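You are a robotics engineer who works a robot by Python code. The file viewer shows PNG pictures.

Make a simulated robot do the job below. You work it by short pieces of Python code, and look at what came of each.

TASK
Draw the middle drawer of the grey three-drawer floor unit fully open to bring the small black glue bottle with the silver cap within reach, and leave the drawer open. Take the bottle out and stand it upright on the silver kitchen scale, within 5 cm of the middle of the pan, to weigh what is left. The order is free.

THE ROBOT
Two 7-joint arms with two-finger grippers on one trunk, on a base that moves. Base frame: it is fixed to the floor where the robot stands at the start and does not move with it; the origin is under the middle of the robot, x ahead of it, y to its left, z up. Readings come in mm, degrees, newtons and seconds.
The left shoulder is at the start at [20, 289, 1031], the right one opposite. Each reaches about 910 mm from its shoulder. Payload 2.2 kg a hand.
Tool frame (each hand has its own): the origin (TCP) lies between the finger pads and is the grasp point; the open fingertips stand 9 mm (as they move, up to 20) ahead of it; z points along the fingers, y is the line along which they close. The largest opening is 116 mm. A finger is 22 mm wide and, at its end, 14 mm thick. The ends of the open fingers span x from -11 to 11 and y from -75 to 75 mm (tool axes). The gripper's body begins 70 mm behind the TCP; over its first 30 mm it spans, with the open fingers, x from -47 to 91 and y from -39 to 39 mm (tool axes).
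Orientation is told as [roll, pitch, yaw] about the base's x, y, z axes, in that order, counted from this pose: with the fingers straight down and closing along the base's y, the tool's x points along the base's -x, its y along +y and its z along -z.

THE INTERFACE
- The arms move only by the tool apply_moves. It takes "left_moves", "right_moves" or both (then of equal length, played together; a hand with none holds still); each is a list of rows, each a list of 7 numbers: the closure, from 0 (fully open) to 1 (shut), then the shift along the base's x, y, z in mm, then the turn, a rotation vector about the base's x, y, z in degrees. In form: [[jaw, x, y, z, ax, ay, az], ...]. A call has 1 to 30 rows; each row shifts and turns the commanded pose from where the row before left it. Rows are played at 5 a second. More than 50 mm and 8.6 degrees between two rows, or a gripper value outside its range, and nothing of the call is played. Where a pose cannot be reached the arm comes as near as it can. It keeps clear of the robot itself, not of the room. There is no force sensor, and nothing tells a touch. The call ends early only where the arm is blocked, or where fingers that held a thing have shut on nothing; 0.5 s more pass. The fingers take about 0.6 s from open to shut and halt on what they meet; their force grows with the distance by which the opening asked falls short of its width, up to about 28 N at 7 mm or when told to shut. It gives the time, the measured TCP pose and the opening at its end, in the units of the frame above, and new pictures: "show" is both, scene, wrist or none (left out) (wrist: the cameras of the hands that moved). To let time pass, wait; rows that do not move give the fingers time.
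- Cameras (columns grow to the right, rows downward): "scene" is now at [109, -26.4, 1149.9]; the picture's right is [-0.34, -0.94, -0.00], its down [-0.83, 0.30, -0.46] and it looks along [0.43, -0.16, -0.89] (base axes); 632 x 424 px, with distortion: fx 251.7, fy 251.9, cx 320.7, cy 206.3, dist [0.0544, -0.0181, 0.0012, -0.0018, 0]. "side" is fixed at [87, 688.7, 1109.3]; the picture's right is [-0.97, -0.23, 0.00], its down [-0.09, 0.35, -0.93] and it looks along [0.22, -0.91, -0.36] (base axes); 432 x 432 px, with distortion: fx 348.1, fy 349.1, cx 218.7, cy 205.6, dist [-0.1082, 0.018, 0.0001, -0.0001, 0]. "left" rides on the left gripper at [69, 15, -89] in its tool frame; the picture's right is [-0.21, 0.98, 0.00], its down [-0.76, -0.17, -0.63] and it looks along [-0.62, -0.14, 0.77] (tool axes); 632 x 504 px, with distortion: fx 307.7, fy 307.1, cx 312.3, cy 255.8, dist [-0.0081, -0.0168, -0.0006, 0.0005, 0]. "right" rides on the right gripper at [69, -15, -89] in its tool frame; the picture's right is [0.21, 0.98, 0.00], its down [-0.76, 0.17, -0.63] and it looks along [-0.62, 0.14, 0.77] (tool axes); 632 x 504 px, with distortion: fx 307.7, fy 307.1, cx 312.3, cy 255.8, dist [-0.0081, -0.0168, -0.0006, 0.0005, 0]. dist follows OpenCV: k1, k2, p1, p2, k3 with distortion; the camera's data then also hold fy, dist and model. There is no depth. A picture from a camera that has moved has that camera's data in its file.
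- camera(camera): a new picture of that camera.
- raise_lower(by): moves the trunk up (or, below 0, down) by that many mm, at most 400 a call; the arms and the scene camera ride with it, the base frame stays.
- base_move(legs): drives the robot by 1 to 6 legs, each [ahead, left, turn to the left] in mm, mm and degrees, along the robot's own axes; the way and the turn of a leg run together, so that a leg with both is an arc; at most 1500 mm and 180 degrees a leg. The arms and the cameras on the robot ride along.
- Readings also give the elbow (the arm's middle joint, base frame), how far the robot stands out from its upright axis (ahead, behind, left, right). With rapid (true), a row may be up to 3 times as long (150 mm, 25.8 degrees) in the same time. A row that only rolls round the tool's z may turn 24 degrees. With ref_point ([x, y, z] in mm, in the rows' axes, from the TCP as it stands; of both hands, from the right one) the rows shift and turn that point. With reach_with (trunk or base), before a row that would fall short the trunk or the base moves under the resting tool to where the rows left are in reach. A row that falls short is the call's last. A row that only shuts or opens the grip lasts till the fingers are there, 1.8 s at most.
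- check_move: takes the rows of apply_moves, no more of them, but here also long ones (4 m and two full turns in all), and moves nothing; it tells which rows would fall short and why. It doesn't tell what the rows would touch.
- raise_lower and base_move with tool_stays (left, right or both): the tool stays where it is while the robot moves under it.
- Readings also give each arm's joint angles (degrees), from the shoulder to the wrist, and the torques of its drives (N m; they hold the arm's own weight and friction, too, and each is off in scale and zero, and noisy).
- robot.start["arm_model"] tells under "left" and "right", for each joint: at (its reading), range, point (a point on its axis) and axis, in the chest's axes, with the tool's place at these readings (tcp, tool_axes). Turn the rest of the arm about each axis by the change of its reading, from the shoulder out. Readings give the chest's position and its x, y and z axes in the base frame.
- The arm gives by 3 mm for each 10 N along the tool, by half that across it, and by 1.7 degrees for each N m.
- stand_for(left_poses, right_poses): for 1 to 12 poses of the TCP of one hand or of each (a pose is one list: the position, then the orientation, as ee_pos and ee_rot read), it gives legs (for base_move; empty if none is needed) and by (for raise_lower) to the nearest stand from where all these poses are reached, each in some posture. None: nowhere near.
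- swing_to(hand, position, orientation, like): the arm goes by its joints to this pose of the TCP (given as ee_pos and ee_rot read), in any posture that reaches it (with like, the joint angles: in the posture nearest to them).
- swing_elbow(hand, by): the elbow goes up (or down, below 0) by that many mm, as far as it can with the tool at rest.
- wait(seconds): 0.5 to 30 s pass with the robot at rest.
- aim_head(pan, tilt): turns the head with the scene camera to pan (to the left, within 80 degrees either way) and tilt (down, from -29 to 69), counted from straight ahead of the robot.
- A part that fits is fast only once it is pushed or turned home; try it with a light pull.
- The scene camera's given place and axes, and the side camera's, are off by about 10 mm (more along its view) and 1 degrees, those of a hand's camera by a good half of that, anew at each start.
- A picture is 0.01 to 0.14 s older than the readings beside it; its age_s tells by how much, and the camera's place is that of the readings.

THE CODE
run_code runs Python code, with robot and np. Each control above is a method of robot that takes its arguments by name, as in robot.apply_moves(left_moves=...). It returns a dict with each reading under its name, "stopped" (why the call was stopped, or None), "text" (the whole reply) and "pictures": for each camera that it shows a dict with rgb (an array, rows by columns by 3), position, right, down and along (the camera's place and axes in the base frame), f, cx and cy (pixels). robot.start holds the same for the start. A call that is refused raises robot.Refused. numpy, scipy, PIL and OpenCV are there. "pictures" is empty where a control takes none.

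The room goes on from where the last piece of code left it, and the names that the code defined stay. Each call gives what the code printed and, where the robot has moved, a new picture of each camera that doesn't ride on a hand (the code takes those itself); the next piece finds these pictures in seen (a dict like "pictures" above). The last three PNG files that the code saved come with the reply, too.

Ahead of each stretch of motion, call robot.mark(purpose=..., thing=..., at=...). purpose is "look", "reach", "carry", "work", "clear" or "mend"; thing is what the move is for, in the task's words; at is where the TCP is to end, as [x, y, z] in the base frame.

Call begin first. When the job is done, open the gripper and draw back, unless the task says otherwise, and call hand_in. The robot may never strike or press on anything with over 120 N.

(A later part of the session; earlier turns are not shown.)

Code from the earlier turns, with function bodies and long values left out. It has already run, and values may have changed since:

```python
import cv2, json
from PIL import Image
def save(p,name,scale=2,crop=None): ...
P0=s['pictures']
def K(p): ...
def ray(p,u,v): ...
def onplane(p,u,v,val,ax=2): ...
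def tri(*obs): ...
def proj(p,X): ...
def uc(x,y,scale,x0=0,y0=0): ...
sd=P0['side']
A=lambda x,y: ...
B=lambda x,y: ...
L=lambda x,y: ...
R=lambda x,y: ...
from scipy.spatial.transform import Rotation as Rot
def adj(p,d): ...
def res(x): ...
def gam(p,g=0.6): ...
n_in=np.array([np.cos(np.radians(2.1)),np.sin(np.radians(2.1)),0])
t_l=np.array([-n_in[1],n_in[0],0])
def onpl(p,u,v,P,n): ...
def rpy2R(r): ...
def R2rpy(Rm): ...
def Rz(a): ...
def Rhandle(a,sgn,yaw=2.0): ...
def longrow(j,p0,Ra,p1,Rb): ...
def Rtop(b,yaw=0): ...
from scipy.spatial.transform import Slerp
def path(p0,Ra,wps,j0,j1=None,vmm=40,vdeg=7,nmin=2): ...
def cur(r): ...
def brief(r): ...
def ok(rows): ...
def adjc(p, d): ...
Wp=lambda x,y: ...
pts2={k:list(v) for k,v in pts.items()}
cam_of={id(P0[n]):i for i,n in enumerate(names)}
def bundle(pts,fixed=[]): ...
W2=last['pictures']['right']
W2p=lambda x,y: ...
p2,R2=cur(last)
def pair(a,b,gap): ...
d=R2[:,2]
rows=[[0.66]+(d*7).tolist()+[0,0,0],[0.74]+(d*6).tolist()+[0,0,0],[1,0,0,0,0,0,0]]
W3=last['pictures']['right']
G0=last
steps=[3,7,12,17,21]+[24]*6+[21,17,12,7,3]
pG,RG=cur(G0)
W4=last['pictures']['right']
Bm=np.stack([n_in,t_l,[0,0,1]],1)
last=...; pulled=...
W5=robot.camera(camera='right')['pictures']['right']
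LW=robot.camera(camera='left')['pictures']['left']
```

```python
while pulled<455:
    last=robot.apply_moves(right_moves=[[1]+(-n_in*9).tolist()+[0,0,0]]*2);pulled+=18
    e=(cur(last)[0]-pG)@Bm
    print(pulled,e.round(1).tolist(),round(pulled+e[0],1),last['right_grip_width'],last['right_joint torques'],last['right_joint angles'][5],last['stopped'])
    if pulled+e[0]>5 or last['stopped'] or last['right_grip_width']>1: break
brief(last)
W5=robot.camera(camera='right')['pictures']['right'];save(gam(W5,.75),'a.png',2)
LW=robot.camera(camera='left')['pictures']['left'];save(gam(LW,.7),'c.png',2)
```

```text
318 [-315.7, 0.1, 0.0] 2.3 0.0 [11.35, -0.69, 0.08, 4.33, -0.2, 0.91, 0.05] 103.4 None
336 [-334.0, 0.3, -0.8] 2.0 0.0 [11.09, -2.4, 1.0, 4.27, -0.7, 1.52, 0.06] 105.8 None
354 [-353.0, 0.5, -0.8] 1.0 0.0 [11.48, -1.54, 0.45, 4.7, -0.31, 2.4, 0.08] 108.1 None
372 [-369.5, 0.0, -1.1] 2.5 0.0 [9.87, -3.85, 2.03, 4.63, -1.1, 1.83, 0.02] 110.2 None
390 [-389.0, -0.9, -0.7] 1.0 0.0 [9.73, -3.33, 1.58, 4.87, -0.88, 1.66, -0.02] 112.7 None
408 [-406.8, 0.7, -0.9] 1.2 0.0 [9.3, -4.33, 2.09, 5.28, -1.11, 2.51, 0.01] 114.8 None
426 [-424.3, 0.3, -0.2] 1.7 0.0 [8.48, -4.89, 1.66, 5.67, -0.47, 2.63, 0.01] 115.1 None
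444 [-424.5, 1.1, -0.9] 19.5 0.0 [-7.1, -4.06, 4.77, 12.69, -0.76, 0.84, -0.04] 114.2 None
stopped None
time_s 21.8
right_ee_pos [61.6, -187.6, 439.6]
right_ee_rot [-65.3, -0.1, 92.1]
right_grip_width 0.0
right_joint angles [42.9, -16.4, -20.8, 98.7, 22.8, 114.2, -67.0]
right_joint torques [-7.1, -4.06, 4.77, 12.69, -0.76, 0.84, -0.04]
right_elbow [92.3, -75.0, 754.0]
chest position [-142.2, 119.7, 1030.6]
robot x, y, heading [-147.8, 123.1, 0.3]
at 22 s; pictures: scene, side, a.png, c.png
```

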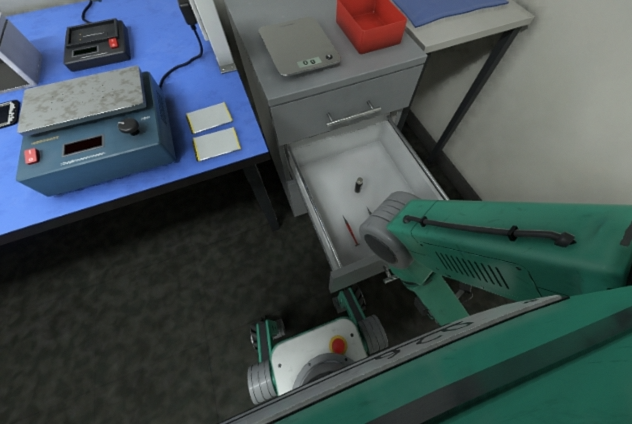

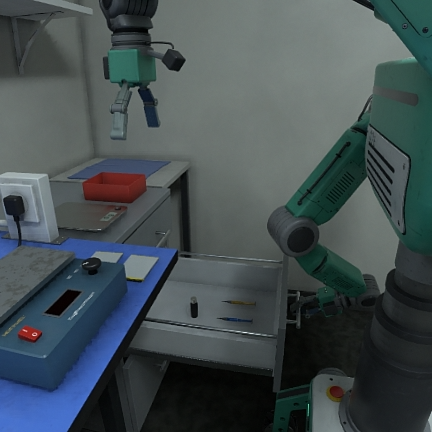

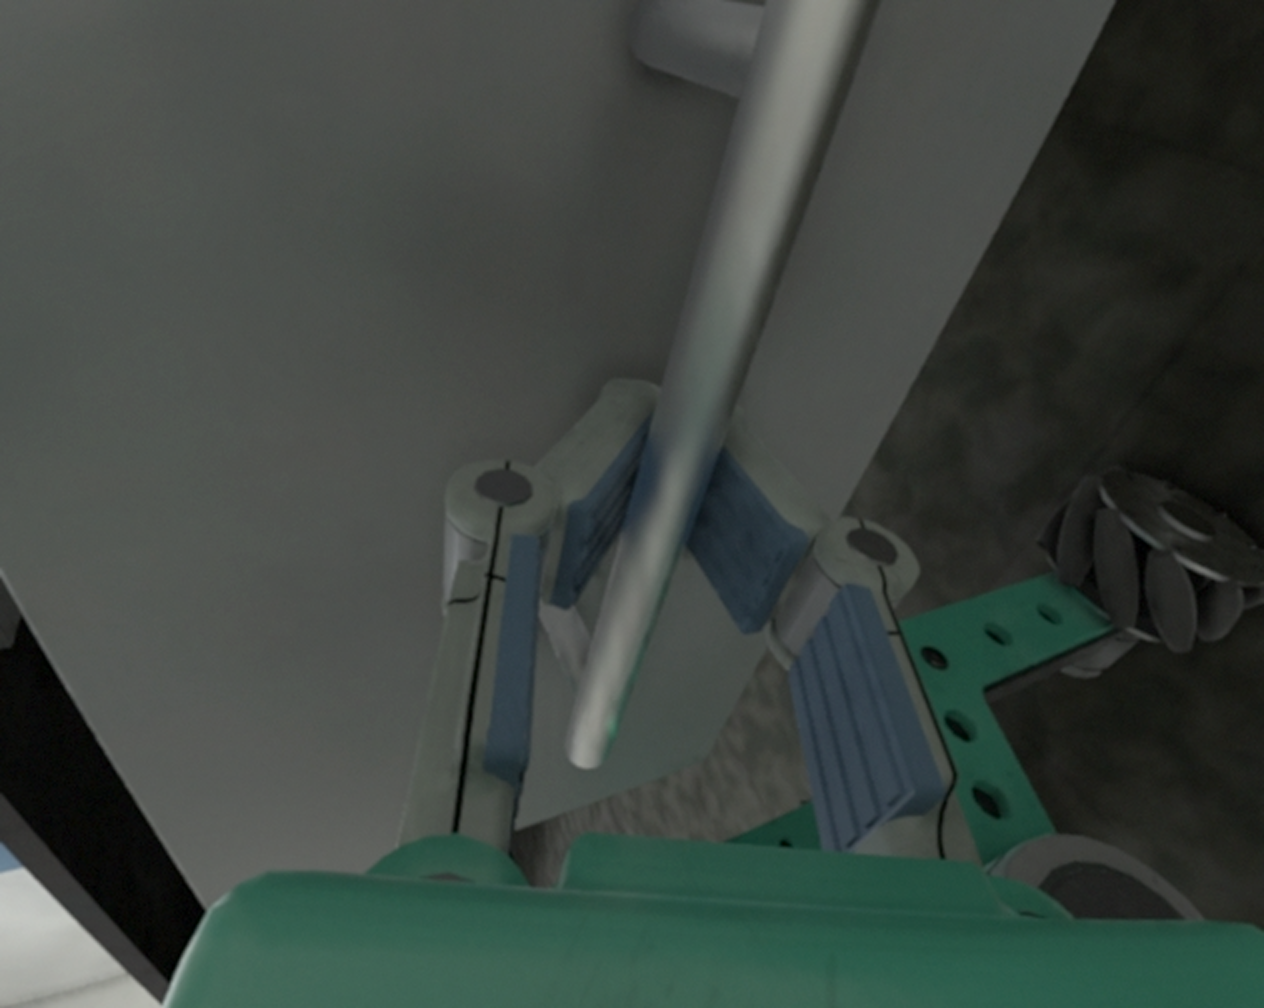

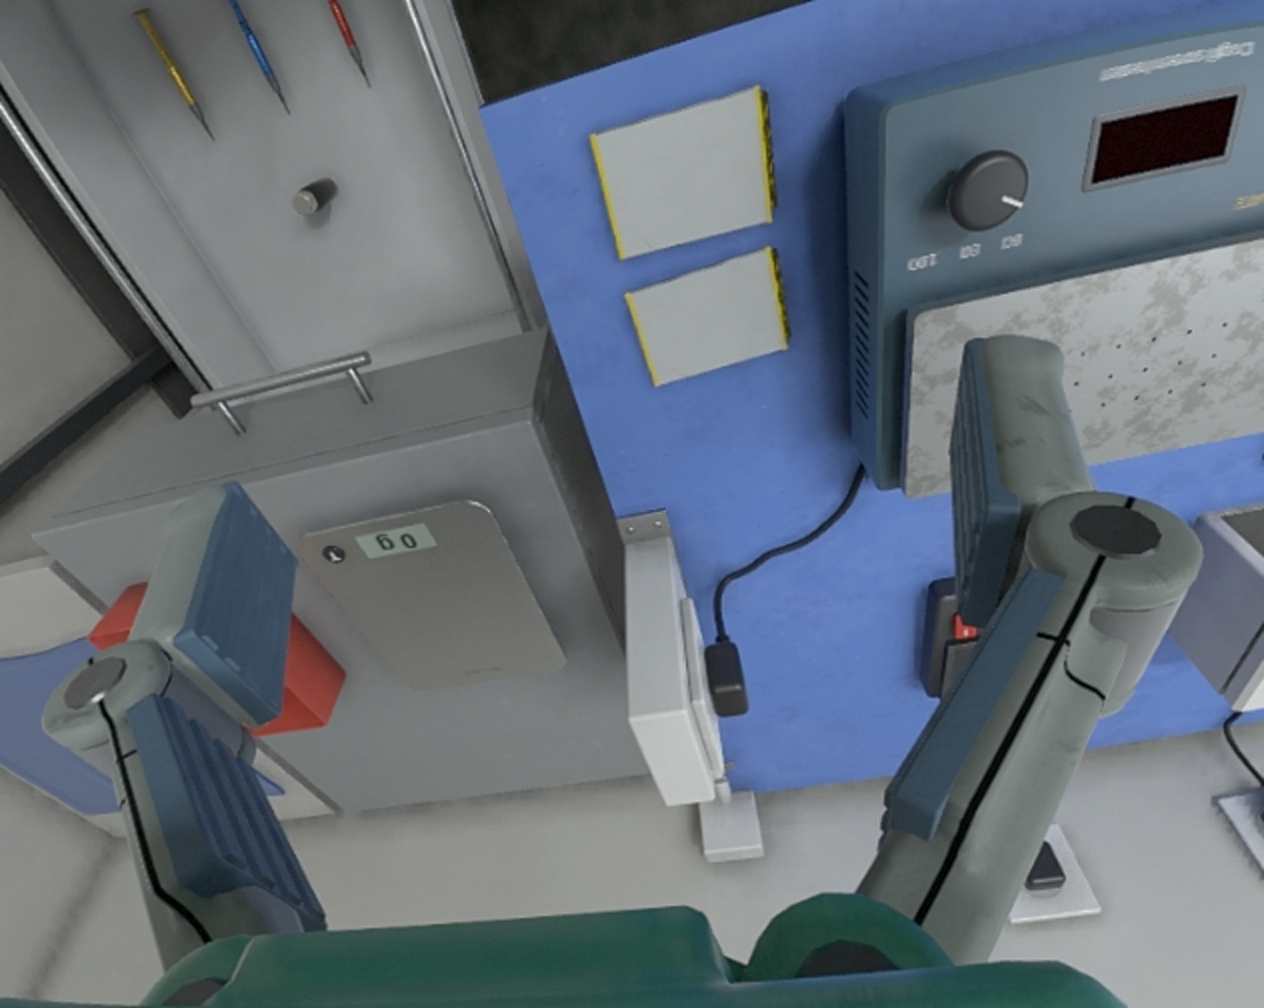

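```python
S5=seen['scene'];D5=seen['side']
cam_of[id(W2)]=3
pts3={k:list(v) for k,v in pts2.items()}
pts3['midL'].append(W2p(581,712));pts3['botL'].append(W2p(1082,560));pts3['midpostL'].append(W2p(547,560));pts3['botpostL'].append(W2p(1038,477))
cam_of[id(S5)]=0;cam_of[id(LW)]=2;cam_of[id(D5)]=1
LWp=lambda x,y:(LW,)+uc(x,y,2)
pts3['topL'].append(LWp(367,358));pts3['topR'].append(LWp(193,400));pts3['btn'].append(LWp(333,554));pts3['top FL'].append(LWp(531,420));pts3['top FR'].append(LWp(33,535))
Dc,X3,c=bundle(pts3);print(Dc.round(2),c)
for k in ('top FR','top FL','midL','midR','btn','topL'):print(k,X3[k])
cal=lambda p:adjc(p,Dc[cam_of[id(p)]])
kn,e=tri((cal(sd),)+uc(590,882,2.5),(cal(P0['right']),)+uc(1135,68,2));print('knee at start',kn,e)
print('leg upper edge',onplane(cal(sd),*uc(642,868,2.5),kn[1],1))
print('drawer front lower-left',tri((cal(D5),276,391),(cal(S5),330,292)))
save(gam(D5,.6),'a.png',5,(150,240,370,432))
save(gam(S5,.7),'b.png',6,(280,130,440,320))
save(gam(LW,.8),'c.png',10,(120,60,200,140))
```

```text
[[ -2.7  -15.52   3.46   0.11  -0.76  -0.06]
 [ -0.59   2.23   1.07   0.14  -0.2    0.22]
 [  1.14   2.79   3.78  -0.58   0.38  -0.02]
 [-12.16   1.03  -4.66   0.02   0.11   0.68]] 42.0780486829167
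top FR [ 530.  -400.7  721.4]
top FL [511.7  48.8 723.2]
midL [477.8 -91.8 448.5]
midR [ 483.7 -261.2  448.6]
btn [ 587.5 -138.6  743.7]
topL [479.  -92.7 628.7]
knee at start [233.   25.8 443.2] [25.5, 25.5]
leg upper edge [155.25374099  25.8        476.7529264 ]
drawer front lower-left (array([ 94.1,  32.9, 342.3]), [3.3, 3.3])
at 22 s; pictures: a.png, b.png, c.png
```

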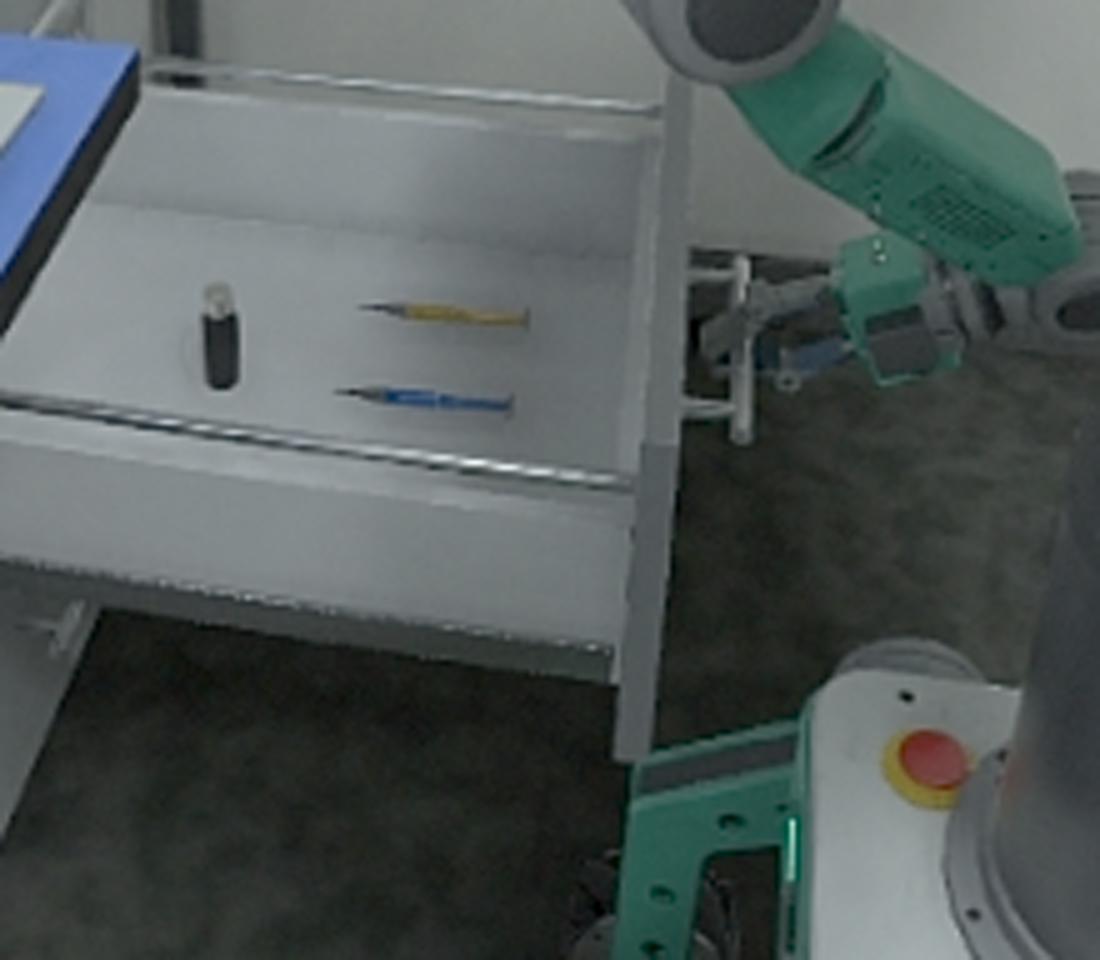

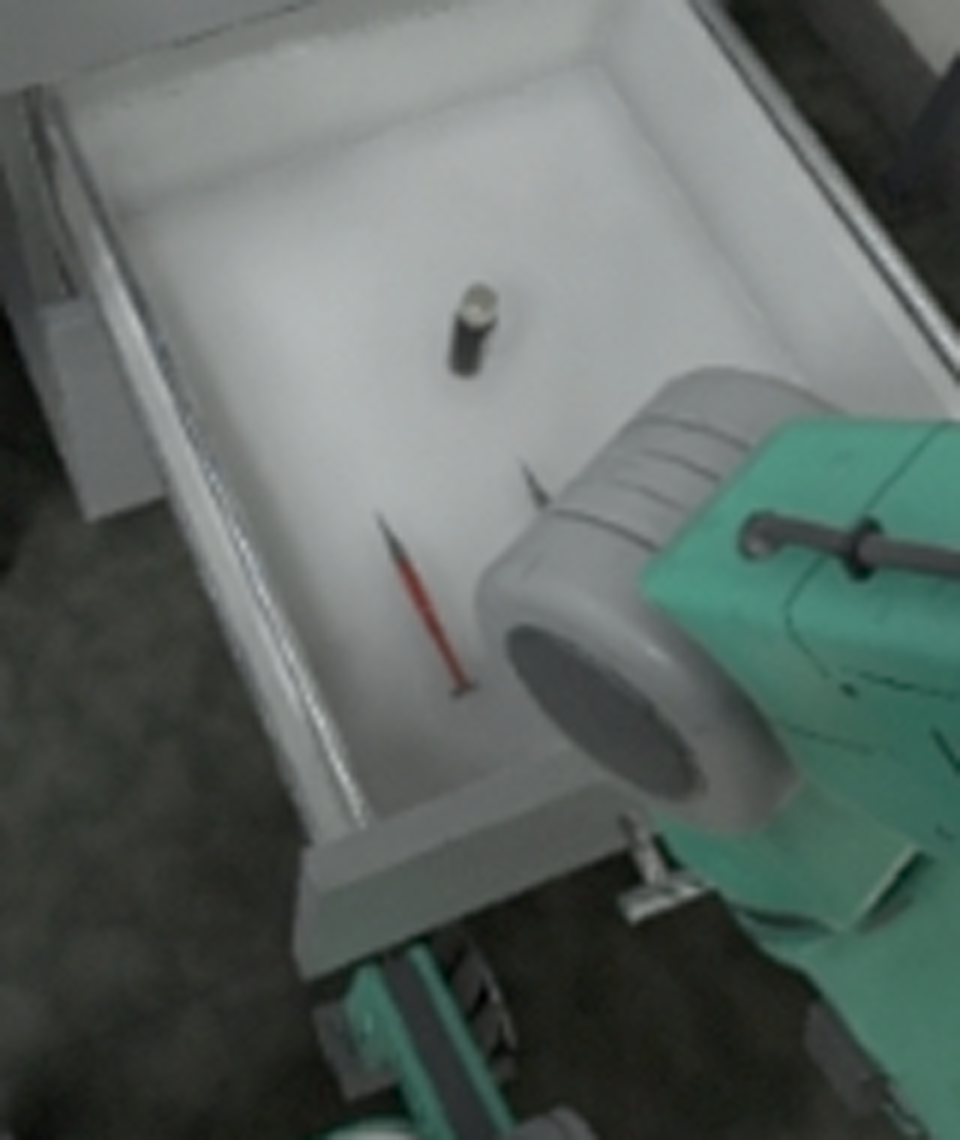

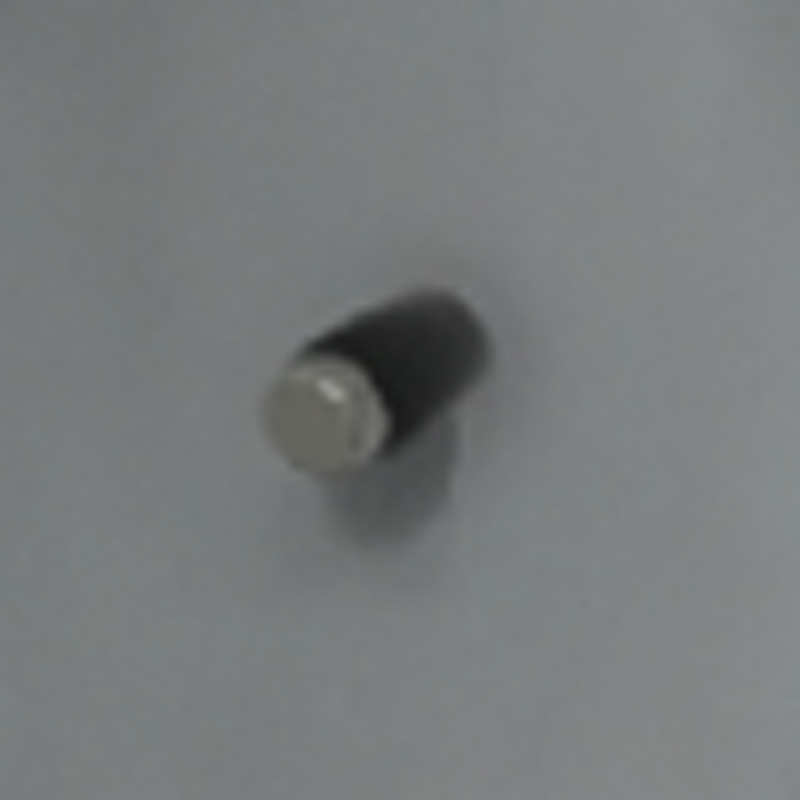

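```python
cam_of[id(W5)]=3
Sd=lambda x,y:(cal(D5),)+uc(x,y,5,150,240)
Sc=lambda x,y:(cal(S5),)+uc(x,y,6,280,130)
Lc=lambda x,y:(cal(LW),)+uc(x,y,10,120,60)
print('cap top',tri(Sd(217,292),Sc(480,298),Lc(311,421)))
print('base',tri(Sd(224,379),Sc(465,361),Lc(440,343)))
print('blue tip',tri(Sd(335,392),Sc(520,458),(cal(LW),)+uc(289,112,2)))
print('back right floor corner',onplane(*Sc(597,55),375))
print('back left floor corner',onplane(*Sc(125,220),375))
print('leg hole1',tri(Sd(731,821),(cal(W5),)+uc(960,726,2)))
for y in (-10,-25,-40): print('knee',onplane(*Sd(632,805),y,1))
print('knee tri',tri(Sd(632,805),Sc(362,960)))
print('front top-left',tri(Sd(673,443),Sc(316,893)))
print('rail',tri(Sd(630,482),Sc(363,825)))
for nm,pp,q in [('left',cal(LW),[LWp(294,537),LWp(487,494),LWp(570,667),LWp(411,693)]),('left0',cal(P0['left']),[L(345,332),L(600,265),L(674,537),L(476,575)])]:
    Q=np.array([onplane(pp,*o[1:],742) for o in q]);print(nm,Q.round(),Q.mean(0))
```

```text
cap top (array([ 383.9, -180.6,  439.8]), [1.6, 0.7, 2.2])
base (array([ 383.1, -179.9,  372.1]), [1.0, 1.3, 1.4])
blue tip (array([ 309.7, -182.7,  374.1]), [1.7, 2.1, 1.7])
back right floor corner [ 573.0542747  -355.53610774  375.        ]
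back left floor corner [551.77367872 -17.23007254 375.        ]
leg hole1 (array([ 40.6, -26. , 236.8]), [1.6, 1.6])
knee [ 95.25503889 -10.         255.05890396]
knee [ 95.41909918 -25.         236.7713747 ]
knee [ 95.58315947 -40.         218.48384543]
knee tri (array([ 96.8,  -6.8, 259.5]), [1.6, 1.6])
front top-left (array([ 90.2,  33.2, 552.8]), [2.4, 2.4])
rail (array([114.8,  -0.5, 498. ]), [3.0, 3.0])
left [[ 565. -162.  742.]
 [ 557.    3.  742.]
 [ 776.    8.  742.]
 [ 784. -162.  742.]] [670.39266575 -78.4082433  742.        ]
left0 [[ 565. -164.  742.]
 [ 559.    0.  742.]
 [ 779.    8.  742.]
 [ 786. -162.  742.]] [672.19782079 -79.62387239 742.        ]
at 22 s; pictures: none, as the robot has not moved
```

```python
bot=np.array([383.5,-180.2,372.])
Rg=Rtop(37,2)
gT=bot+[0,0,34]-6*Rg[:,2]
preB=gT-70*Rg[:,2]
cmd=pG-n_in*pulled
sl=Slerp([0,1],Rot.from_matrix([RG,Rg]));Rs=lambda t:sl(t).as_matrix()
wps=[(cmd-26*RG[:,2]+[0,0,3],Rs(.01)),([18,-190,545],Rs(.28)),([115,-188,630],Rs(.66)),([290,-183,585],Rs(1)),(preB,Rg)]
rowsB=path(cmd,RG,wps,0.55,0.52,vmm=42,vdeg=7.5)
def play(p,Rm,rows):
    out=[];p=np.array(p,float)
    for r in rows:
        for k in range(4):
            p=p+np.array(r[1:4])/4;Rm=Rot.from_rotvec(np.array(r[4:])/4,degrees=True).as_matrix()@Rm;out.append((p,Rm))
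    return out
def grid(xs,ys,zs): return np.array(np.meshgrid(np.linspace(*xs,5),np.linspace(*ys,5),np.linspace(*zs,8))).reshape(3,-1).T
hand=np.r_[grid((-11,11),(26,45),(-70,19)),grid((-11,11),(-45,-26),(-70,19)),grid((-47,95),(-39,39),(-125,-70)),grid((-50,50),(-50,50),(-260,-125))]
def boxd(P,lo,hi): return np.linalg.norm(np.maximum(0,np.maximum(np.array(lo)-P,P-np.array(hi))),axis=1).min()
boxes={'front':([95,-415,335],[125,35,556]),'handle':([52,-275,434],[100,-105,450]),'floor':([120,-380,340],[560,0,382]),'unit':([512,-400,0],[1020,60,724]),'tophandle':([472,-265,620],[520,-90,638]),'blue':([315,85,730],[1020,900,770]),'red':([588,-360,720],[760,-222,788])}
def clear(p,Rm,rows):
    tr=play(p,Rm,rows)
    for k,(lo,hi) in boxes.items():
        d=[boxd(q+hand@M.T,lo,hi) for q,M in tr];print(k,round(min(d)),'at row',np.argmin(d)//4+1,end='; ')
    print()
clear(cmd,RG,rowsB);ok(rowsB)
pan=np.array([671,-79,742.]);Rp=Rtop(37,6)
plT=pan+[0,0,34]-6*Rp[:,2]
lr=[];a,b=cmd,RG
for q,M in wps+[(gT,Rg),([375,-170,800],Rg),(plT+[0,0,50],Rp),(plT,Rp)]:
    lr.append(longrow(.5,np.array(a,float),b,q,M));a,b=q,M
ok(lr)
```

```text
front 20 at row 1; handle 7 at row 1; floor 63 at row 19; unit 152 at row 19; tophandle 148 at row 18; blue 226 at row 16; red 289 at row 17; 
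19 rows: right hand would fall short: row 1, 2, 3, 4, 5, 6 (row 1: the arm would meet the robot's body; short by 17.0 mm and 0.0 degrees; another posture of the arm reaches the last pose; with reach_with the robot looks for a place from which the rows are in reach)
9 rows: right hand would fall short: row 1, 2, 3 (row 1: the arm would meet the robot's body; short by 28.0 mm and 1.0 degrees; another posture of the arm reaches the last pose; with reach_with the robot looks for a place from which the rows are in reach)
at 22 s; pictures: scene, side
```

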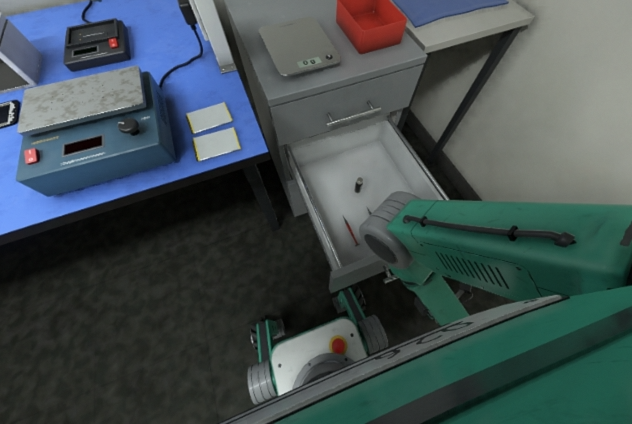

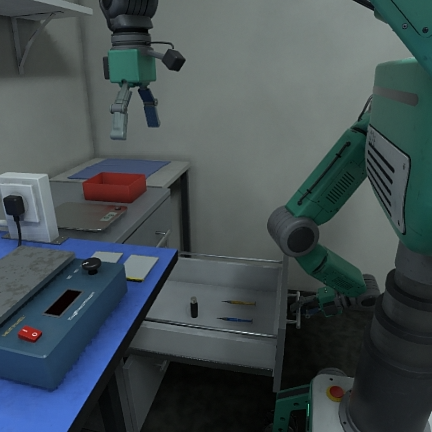

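```python
print(last['text'])
ok([[1,0,0,0,0,0,0]])
bar=cur(last)[0]
Ra1,Ra2=Rhandle(35,-1),Rhandle(46,-1)
sl=Slerp([0,1],Rot.from_matrix([Ra2,Rg]))
wps=[(bar-25*Ra1[:,2],Ra1),(bar-58*Ra2[:,2],Ra2),([26,-190,560],Rs(.22)),([120,-188,630],Rs(.6)),([290,-183,585],Rs(1)),(preB,Rg)]
rowsB=path(cmd,RG,wps,0.6,0.52,vmm=42,vdeg=7.5)
clear(cmd,RG,rowsB);ok(rowsB)
print(np.round(rowsB,1)[:6])
```

```text
time_s: 21.8
left_ee_pos: [365.2, 144.5, 1017.7]
left_ee_rot: [0.1, 0.2, 0.2]
left_grip_width: 114.3
left_joint angles: [145.8, -9.3, 33.3, 76.1, -12.1, -70.5, 36.9]
left_joint torques: [20.49, 6.7, 1.49, -7.59, 0.07, -0.09, 0.0]
left_elbow: [93.2, 336.9, 1310.9]
right_ee_pos: [61.6, -187.6, 439.6]
right_ee_rot: [-65.3, -0.1, 92.1]
right_grip_width: 0.0
right_joint angles: [42.9, -16.4, -20.8, 98.7, 22.8, 114.2, -67.0]
right_joint torques: [-7.1, -4.06, 4.77, 12.69, -0.76, 0.84, -0.04]
right_elbow: [92.3, -75.0, 754.0]
right hand out of reach, approached as far as the arm can: row 2 (row 2: the arm would meet the robot's body; short by 3.0 mm and 0.0 degrees)
right joints allow a turn about the tool's z of: [240.0, 0.0]
trunk travel left (down, up): [-174.0, 316.0]
robot x, y, heading: [-147.8, 123.1, 0.3]
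stands out: [567.0, 313.0, 352.0, 412.0]
chest position: [-142.2, 119.7, 1030.6]
chest axes: [[1.0, 0.0044, -0.0046], [-0.0044, 1.0, 0.0022], [0.0046, -0.0022, 1.0]]
head pan, tilt: [-20.1, 62.3]
1 rows: every row is in reach
front 13 at row 2; handle 6 at row 1; floor 63 at row 20; unit 152 at row 20; tophandle 149 at row 19; blue 227 at row 17; red 290 at row 18; 
20 rows: right hand would fall short: row 9, 10 (row 9: joint 4 at its end (1 is at the shoulder); short by 16.0 mm and 4.0 degrees; another posture of the arm reaches the last pose; with reach_with the robot looks for a place from which the rows are in reach)
[[  0.6  -0.1   0.4   2.5  -0.2   2.5  -0. ]
 [  0.6  -0.6   0.6   6.9  -0.3   4.9  -0. ]
 [  0.6  -9.4  -0.2  14.9  -0.3   7.4  -0. ]
 [  0.6 -10.7  -0.5  21.3   0.8   6.1  -1.1]
 [  0.6   1.1  -0.5  30.6   4.8   0.6  -5.6]
 [  0.6   2.2  -0.4  31.8   4.8   0.6  -5.6]]
at 22 s; pictures: scene, side
```

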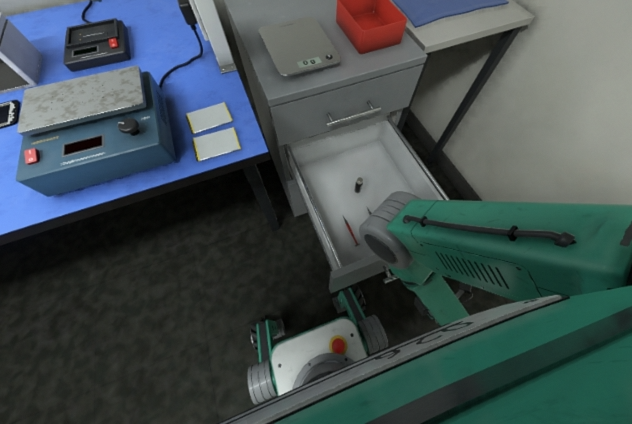

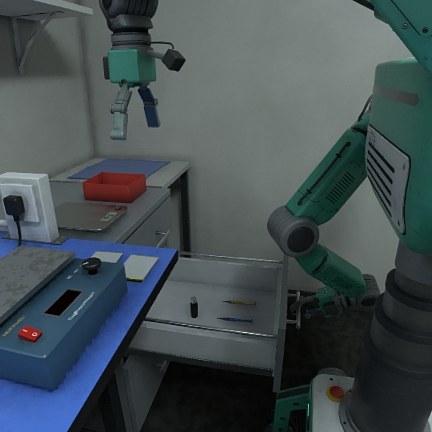

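```python
robot.mark(purpose="clear",thing="handle of the middle drawer",at=[23,-189,480])
last=robot.apply_moves(right_moves=[[0.6,0,0,0,0,0,0]],show='wrist');brief(last)
save(gam(last['pictures']['right'],.7),'a.png',1.5)
p,Ra=cur(last)
Ra1,Ra2=Rhandle(34,-1),Rhandle(43,-1)
sl=Slerp([0,1],Rot.from_matrix([Ra2,Rg]))
wps=[(bar-28*Ra1[:,2],Ra1),(bar-58*Ra2[:,2],Ra2),([26,-190,565],Rs(.12)),([130,-188,612],Rs(.4)),([285,-183,590],Rs(.82)),(preB,Rg)]
rowsB=path(p,Ra,wps,0.6,0.52,vmm=42,vdeg=7.5)
clear(p,Ra,rowsB);ok(rowsB)
```

```text
stopped None
time_s 23.3
right_ee_pos [48.3, -185.6, 440.8]
right_ee_rot [-64.8, -0.4, 92.1]
right_grip_width 44.4
right_joint angles [41.8, -16.3, -20.5, 99.2, 22.8, 115.2, -66.9]
right_joint torques [8.45, -2.05, -0.08, 5.02, 0.47, 1.08, -0.04]
right_elbow [87.1, -71.8, 749.2]
chest position [-144.3, 121.4, 1030.5]
robot x, y, heading [-148.1, 123.1, 0.2]
front 9 at row 9; handle 7 at row 1; floor 63 at row 18; unit 152 at row 18; tophandle 149 at row 17; blue 220 at row 15; red 288 at row 16; 
18 rows: every row is in reach
at 23 s; pictures: scene, side, a.png
```

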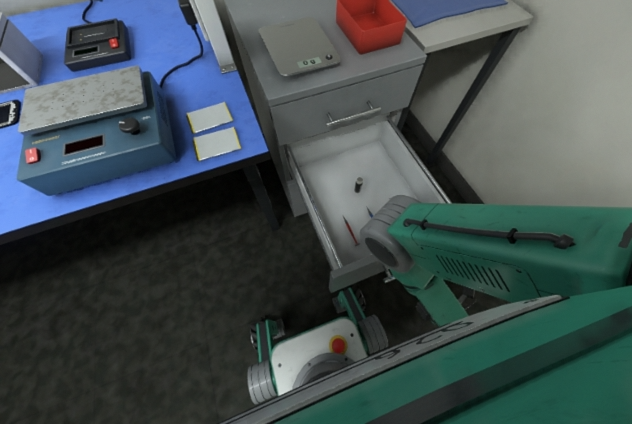

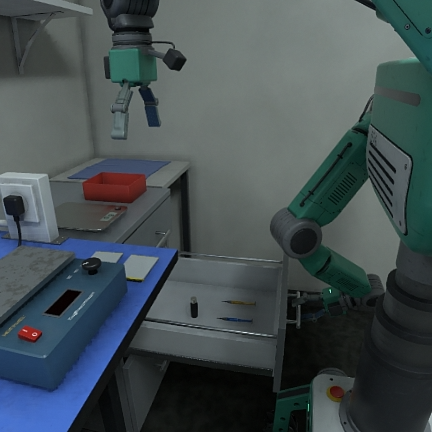

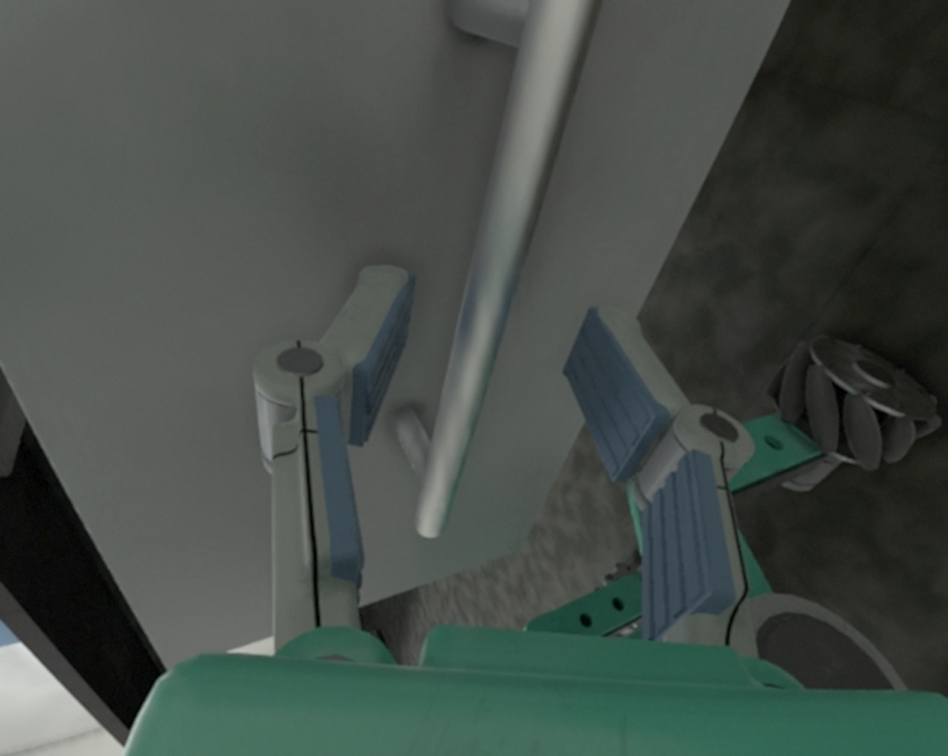

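```python
wps=[(bar-28*Ra1[:,2],Ra1),(bar-58*Ra2[:,2],Ra2),([28,-190,580],Rs(.1)),([130,-188,640],Rs(.36)),([290,-183,605],Rs(.8)),(preB,Rg)]
rowsB=path(p,Ra,wps,0.6,0.52,vmm=38,vdeg=6.5)
clear(p,Ra,rowsB)
dmin=min(boxd(q+hand@M.T,*boxes['front']) for q,M in play(p,Ra,rowsB)[20:]);print(dmin)
if ok(rowsB) and dmin>18:
    robot.mark(purpose="reach",thing="small black glue bottle",at=gT.round().tolist())
    last=robot.apply_moves(right_moves=rowsB,show='both');brief(last)
    W6=last['pictures']['right'];save(gam(W6,.75),'a.png',2)
    LW6=robot.camera(camera='left')['pictures']['left'];save(gam(LW6,.7),'c.png',5,(40,0,280,200))
```

```text
front 10 at row 1; handle 7 at row 1; floor 63 at row 21; unit 152 at row 21; tophandle 142 at row 18; blue 217 at row 17; red 282 at row 18; 
27.39947741725377
21 rows: right hand would fall short: row 6, 7 (row 6: the arm would meet the robot's body; short by 17.0 mm and 1.0 degrees; another posture of the arm reaches the last pose; with reach_with the robot looks for a place from which the rows are in reach)
at 23 s; pictures: scene, side
```

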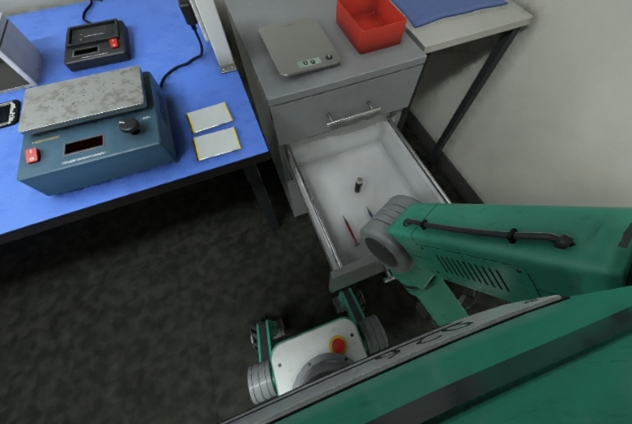

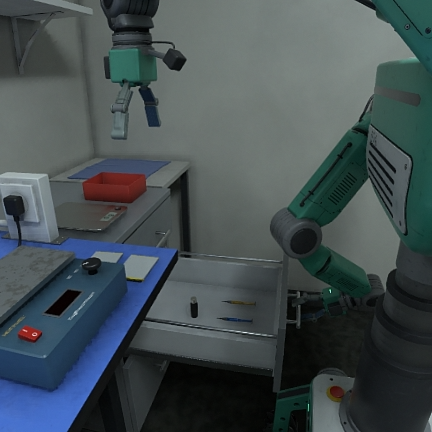

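```python
cands={}
for nm,(y3,y4,t3,t4,z3,z4) in dict(a=(-190,-188,.2,.42,570,638),b=(-220,-225,.18,.42,572,638),c=(-240,-250,.2,.45,575,640),d=(-220,-225,.1,.36,580,640)).items():
    wps=[(bar-28*Ra1[:,2],Ra1),(bar-58*Ra2[:,2]+[0,(y3+190)*.25,0],Ra2),([30,y3,z3],Rs(t3)),([135,y4,z4],Rs(t4)),([290,-183+(y4+188)*.3,605],Rs(.82)),(preB,Rg)]
    rows=path(p,Ra,wps,0.6,0.52,vmm=38,vdeg=6.5)
    dmin=min(boxd(q+hand@M.T,*boxes['front']) for q,M in play(p,Ra,rows)[16:]);print(nm,round(dmin))
    cands[nm]=(rows,ok(rows),dmin)
```

```text
a 25
21 rows: right hand would fall short: row 9, 10 (row 9: joint 4 at its end (1 is at the shoulder); short by 33.0 mm and 4.0 degrees; another posture of the arm reaches the last pose; with reach_with the robot looks for a place from which the rows are in reach)
b 25
20 rows: right hand would fall short: row 6, 9 (row 6: the arm would meet the robot's body; short by 5.0 mm and 1.0 degrees; another posture of the arm reaches the last pose; with reach_with the robot looks for a place from which the rows are in reach)
c 25
20 rows: right hand would fall short: row 9 (row 9: joint 4 at its end (1 is at the shoulder); short by 22.0 mm and 3.0 degrees; another posture of the arm reaches the last pose; with reach_with the robot looks for a place from which the rows are in reach)
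d 26
22 rows: right hand would fall short: row 6, 7 (row 6: the arm would meet the robot's body; short by 15.0 mm and 1.0 degrees; another posture of the arm reaches the last pose; with reach_with the robot looks for a place from which the rows are in reach)
at 23 s; pictures: scene, side
```

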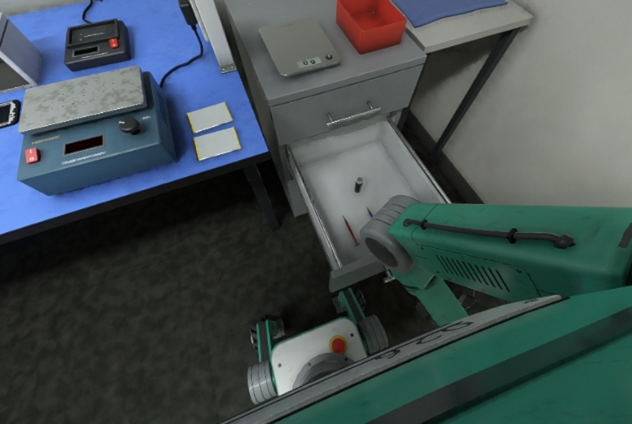

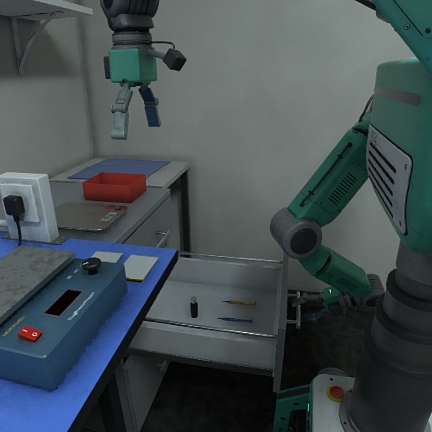

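```python
for nm,(x3,y3,y4,t3,t4,z3,z4) in dict(e=(32,-200,-200,.45,.85,558,607),f=(32,-235,-250,.45,.85,560,608),g=(32,-255,-290,.35,.7,565,618),h=(32,-255,-300,.22,.45,570,630)).items():
    wps=[(bar-28*Ra1[:,2],Ra1),(bar-58*Ra2[:,2]+[0,(y3+190)*.2,0],Ra2),([x3,y3,z3],Rs(t3)),([130,y4,z4],Rs(t4)),([285,-183+(y4+188)*.3,600],Rs(min(1,t4+.35))),(preB,Rg)]
    rows=path(p,Ra,wps,0.6,0.52,vmm=38,vdeg=6.8)
    tr=play(p,Ra,rows)
    dmin=min(boxd(q+hand@M.T,*boxes['front']) for q,M in tr[16:]);print(nm,round(dmin),round(min(np.linalg.norm(q-207*M[:,2]-[-127,-165,1031]) for q,M in tr)))
    cands[nm]=(rows,ok(rows),dmin)
```

```text
e 15 287
24 rows: every row is in reach
f 16 295
24 rows: every row is in reach
g 21 301
23 rows: every row is in reach
h 24 299
20 rows: right hand would fall short: row 7 (row 7: the arm would meet the robot's body; short by 17.0 mm and 4.0 degrees; another posture of the arm reaches the last pose; with reach_with the robot looks for a place from which the rows are in reach)
at 23 s; pictures: scene, side
```

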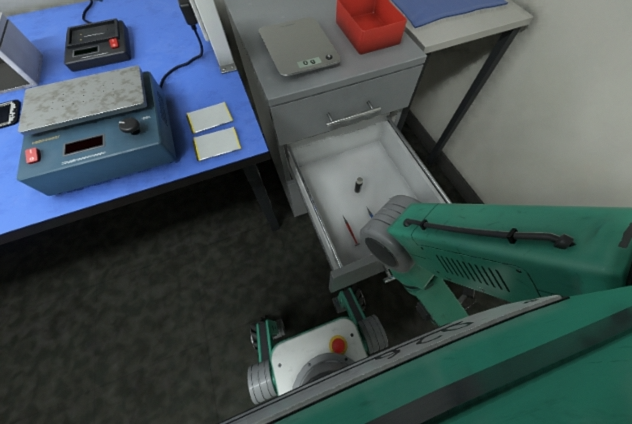

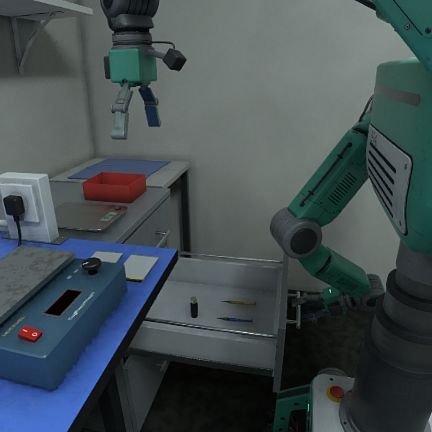

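```python
wps=[(bar-28*Ra1[:,2],Ra1),(bar-58*Ra2[:,2]+[0,-8,0],Ra2),([28,-232,565],Rs(.42)),([130,-252,615],Rs(.8)),([285,-202,602],Rs(1)),(preB,Rg)]
rows=path(p,Ra,wps,0.6,0.52,vmm=38,vdeg=6.8)
dmin=min(boxd(q+hand@M.T,*boxes['front']) for q,M in play(p,Ra,rows)[16:]);print(dmin)
if not(ok(rows) and dmin>19): rows=cands['g'][0]
robot.mark(purpose="reach",thing="small black glue bottle",at=gT.round().tolist())
last=robot.apply_moves(right_moves=rows,show='both');print(last['text']);print(preB)
W6=last['pictures']['right'];save(gam(W6,.75),'a.png',2)
LW6=robot.camera(camera='left')['pictures']['left'];save(gam(LW6,.7),'c.png',5,(40,0,280,200))
```

```text
21.181665237125937
24 rows: every row is in reach
time_s: 29.0
left_ee_pos: [362.3, 143.6, 1017.8]
left_ee_rot: [0.1, 0.1, 0.2]
left_grip_width: 114.3
left_joint angles: [146.0, -9.3, 33.4, 76.2, -12.1, -70.5, 37.0]
left_joint torques: [19.58, 6.81, 1.45, -7.73, 0.02, -0.08, 0.01]
left_elbow: [92.8, 335.4, 1312.6]
right_ee_pos: [335.5, -182.7, 464.5]
right_ee_rot: [-0.6, -36.7, 2.6]
right_grip_width: 53.8
right_joint angles: [85.3, 4.5, 1.4, 94.9, -3.8, 46.5, -3.6]
right_joint torques: [22.05, -0.18, 0.59, -0.09, -0.01, 0.88, 0.0]
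right_elbow: [232.2, -192.4, 971.3]
right joints allow a turn about the tool's z of: [310.0, -80.0]
trunk travel left (down, up): [-174.0, 316.0]
robot x, y, heading: [-148.1, 123.1, 0.2]
stands out: [566.0, 312.0, 353.0, 370.0]
chest position: [-143.3, 121.3, 1029.8]
chest axes: [[1.0, 0.004, -0.0043], [-0.004, 1.0, 0.0016], [0.0043, -0.0015, 1.0]]
head pan, tilt: [-20.1, 62.3]
[ 337.78992056 -181.79623115  466.69629876]
at 29 s; pictures: scene, side, a.png, c.png
```

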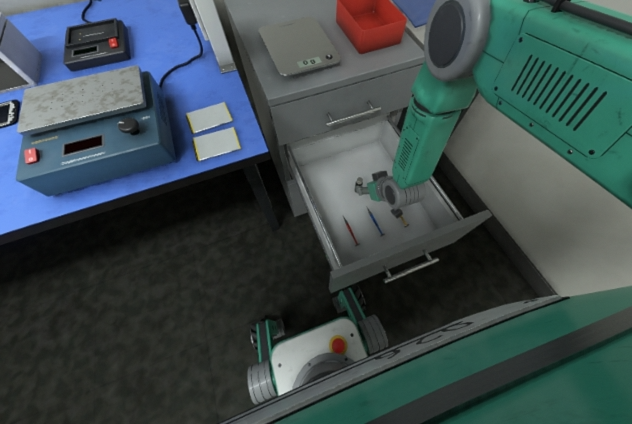

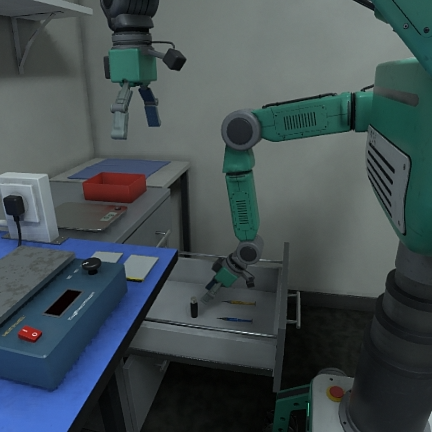

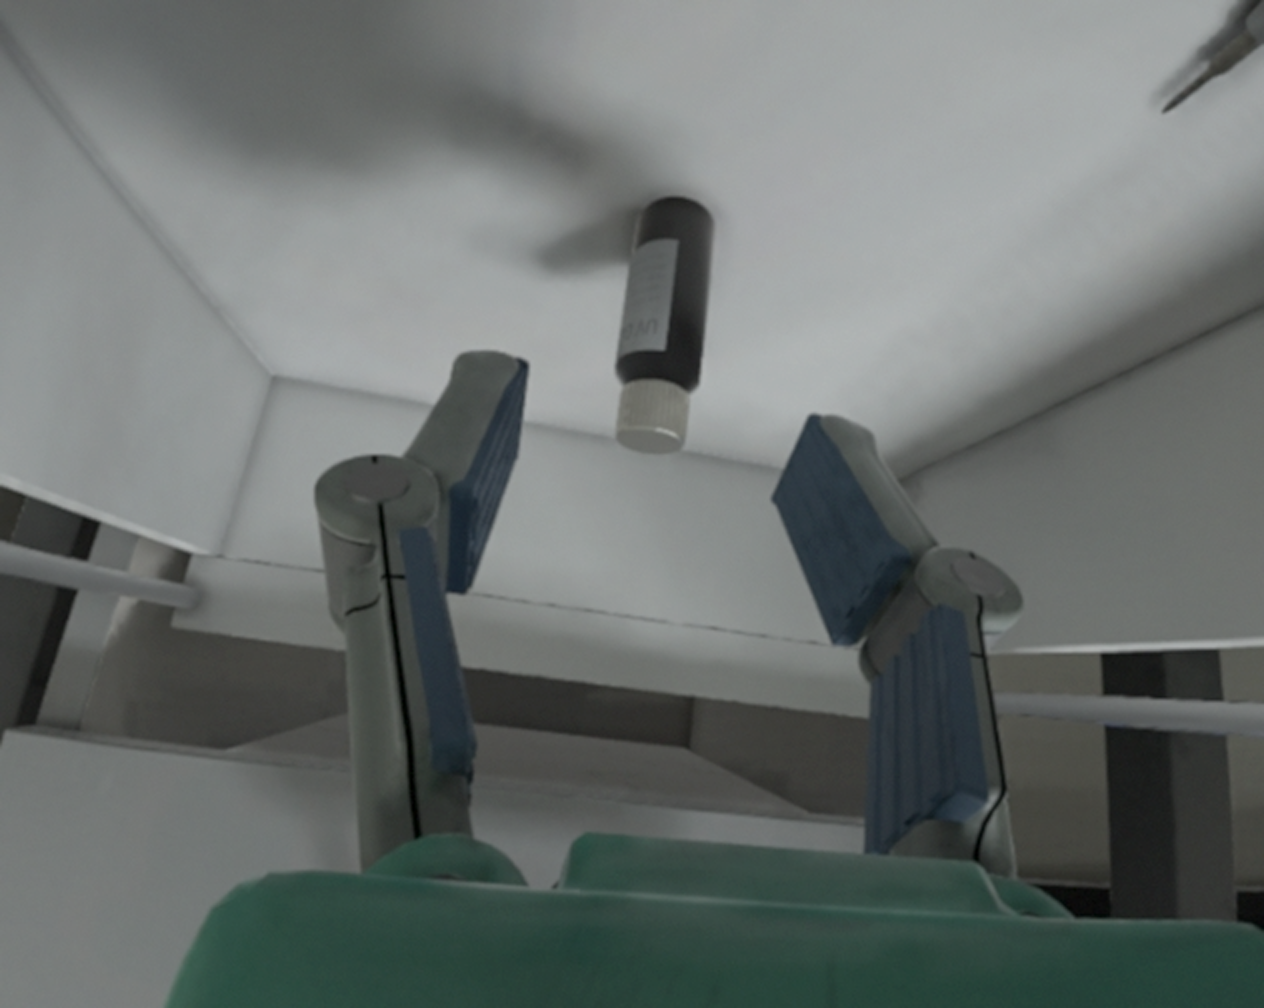

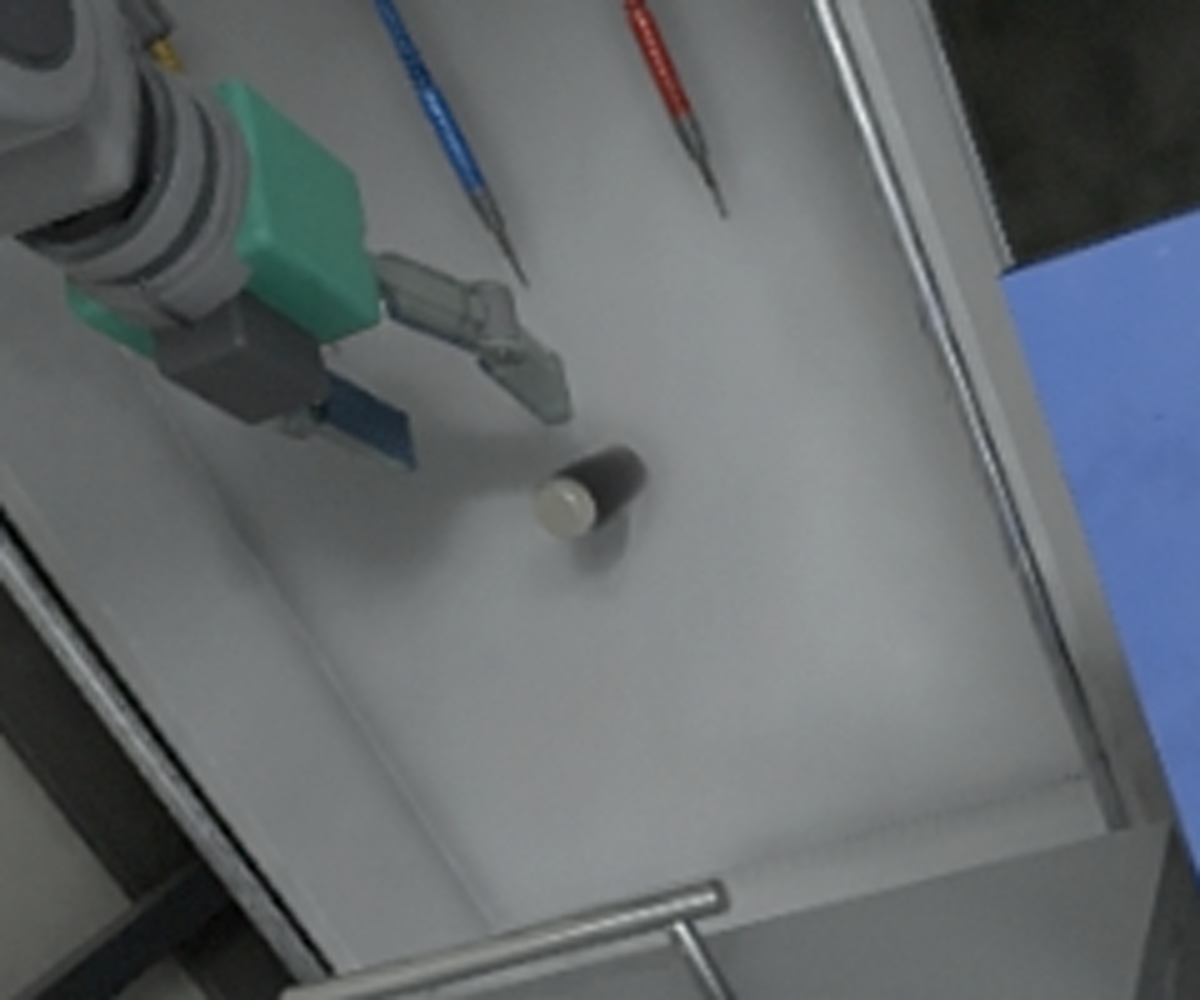

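```python
p,Ra=cur(last);D6=seen['side'];S6=seen['scene']
for q,i in((W6,3),(LW6,2),(D6,1),(S6,0)):cam_of[id(q)]=i
def over(pp,cam,X,scale,crop,name,g=.65):
    x0,y0,x1,y1=crop
    im=cv2.resize(gam(pp,g)[y0:y1,x0:x1],None,fx=scale,fy=scale,interpolation=cv2.INTER_CUBIC)
    for u,v in proj(cam,X): cv2.circle(im,(int(round((u-x0+.5)*scale-.5)),int(round((v-y0+.5)*scale-.5))),3,(255,0,0),-1)
    Image.fromarray(im).save(name)
tips=[p+Ra@[x,y,18] for x in(-11,11) for y in(-26.9,26.9)]
X=tips+[bot,bot+[0,0,68]]
over(LW6,cal(LW6),X,12,(90,45,180,125),'a.png')
over(D6,cal(D6),X,18,(180,272,235,325),'b.png')
over(W6,cal(W6),X,4,(220,80,450,300),'c.png')
for w in (W6,cal(W6),adj(W6,np.r_[Ra@[-8.3,-5.7,4],0,0,0])):
    print('top',tri((w,)+uc(649,440,2),(cal(LW6),)+uc(562,510,5,40,0),Sd(217,292)),'base',tri((w,)+uc(675,222,2),(cal(LW6),)+uc(622,470,5,40,0),Sd(224,379)))
    print([onplane(w,*uc(*xy,2),383.5,0).round(1) for xy in[(649,440),(675,222),(616,368),(700,380)]])
```

```text
top (array([ 381.5, -176.5,  438.3]), [7.3, 4.5, 3.9]) base (array([ 379.7, -177.6,  370.6]), [6.9, 4.4, 3.2])
[array([ 383.5, -170.6,  431.8]), array([ 383.5, -171.8,  360.4]), array([ 383.5, -182.7,  412.7]), array([ 383.5, -158.1,  410.5])]
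top (array([ 383.8, -182.5,  436. ]), [1.2, 1.8, 2.5]) base (array([ 382.4, -183.8,  366. ]), [2.2, 0.8, 2.4])
[array([ 383.5, -182. ,  434.8]), array([ 383.5, -182.4,  362.4]), array([ 383.5, -194.1,  415.3]), array([ 383.5, -169.2,  413.4])]
top (array([ 382.9, -179.3,  439.1]), [1.9, 2.1, 2.1]) base (array([ 381.8, -179.9,  371.9]), [0.7, 1.6, 1.2])
[array([ 383.5, -177.8,  437.3]), array([ 383.5, -178.9,  370.1]), array([ 383.5, -189.2,  419.4]), array([ 383.5, -166.1,  417.3])]
at 29 s; pictures: a.png, b.png, c.png
```

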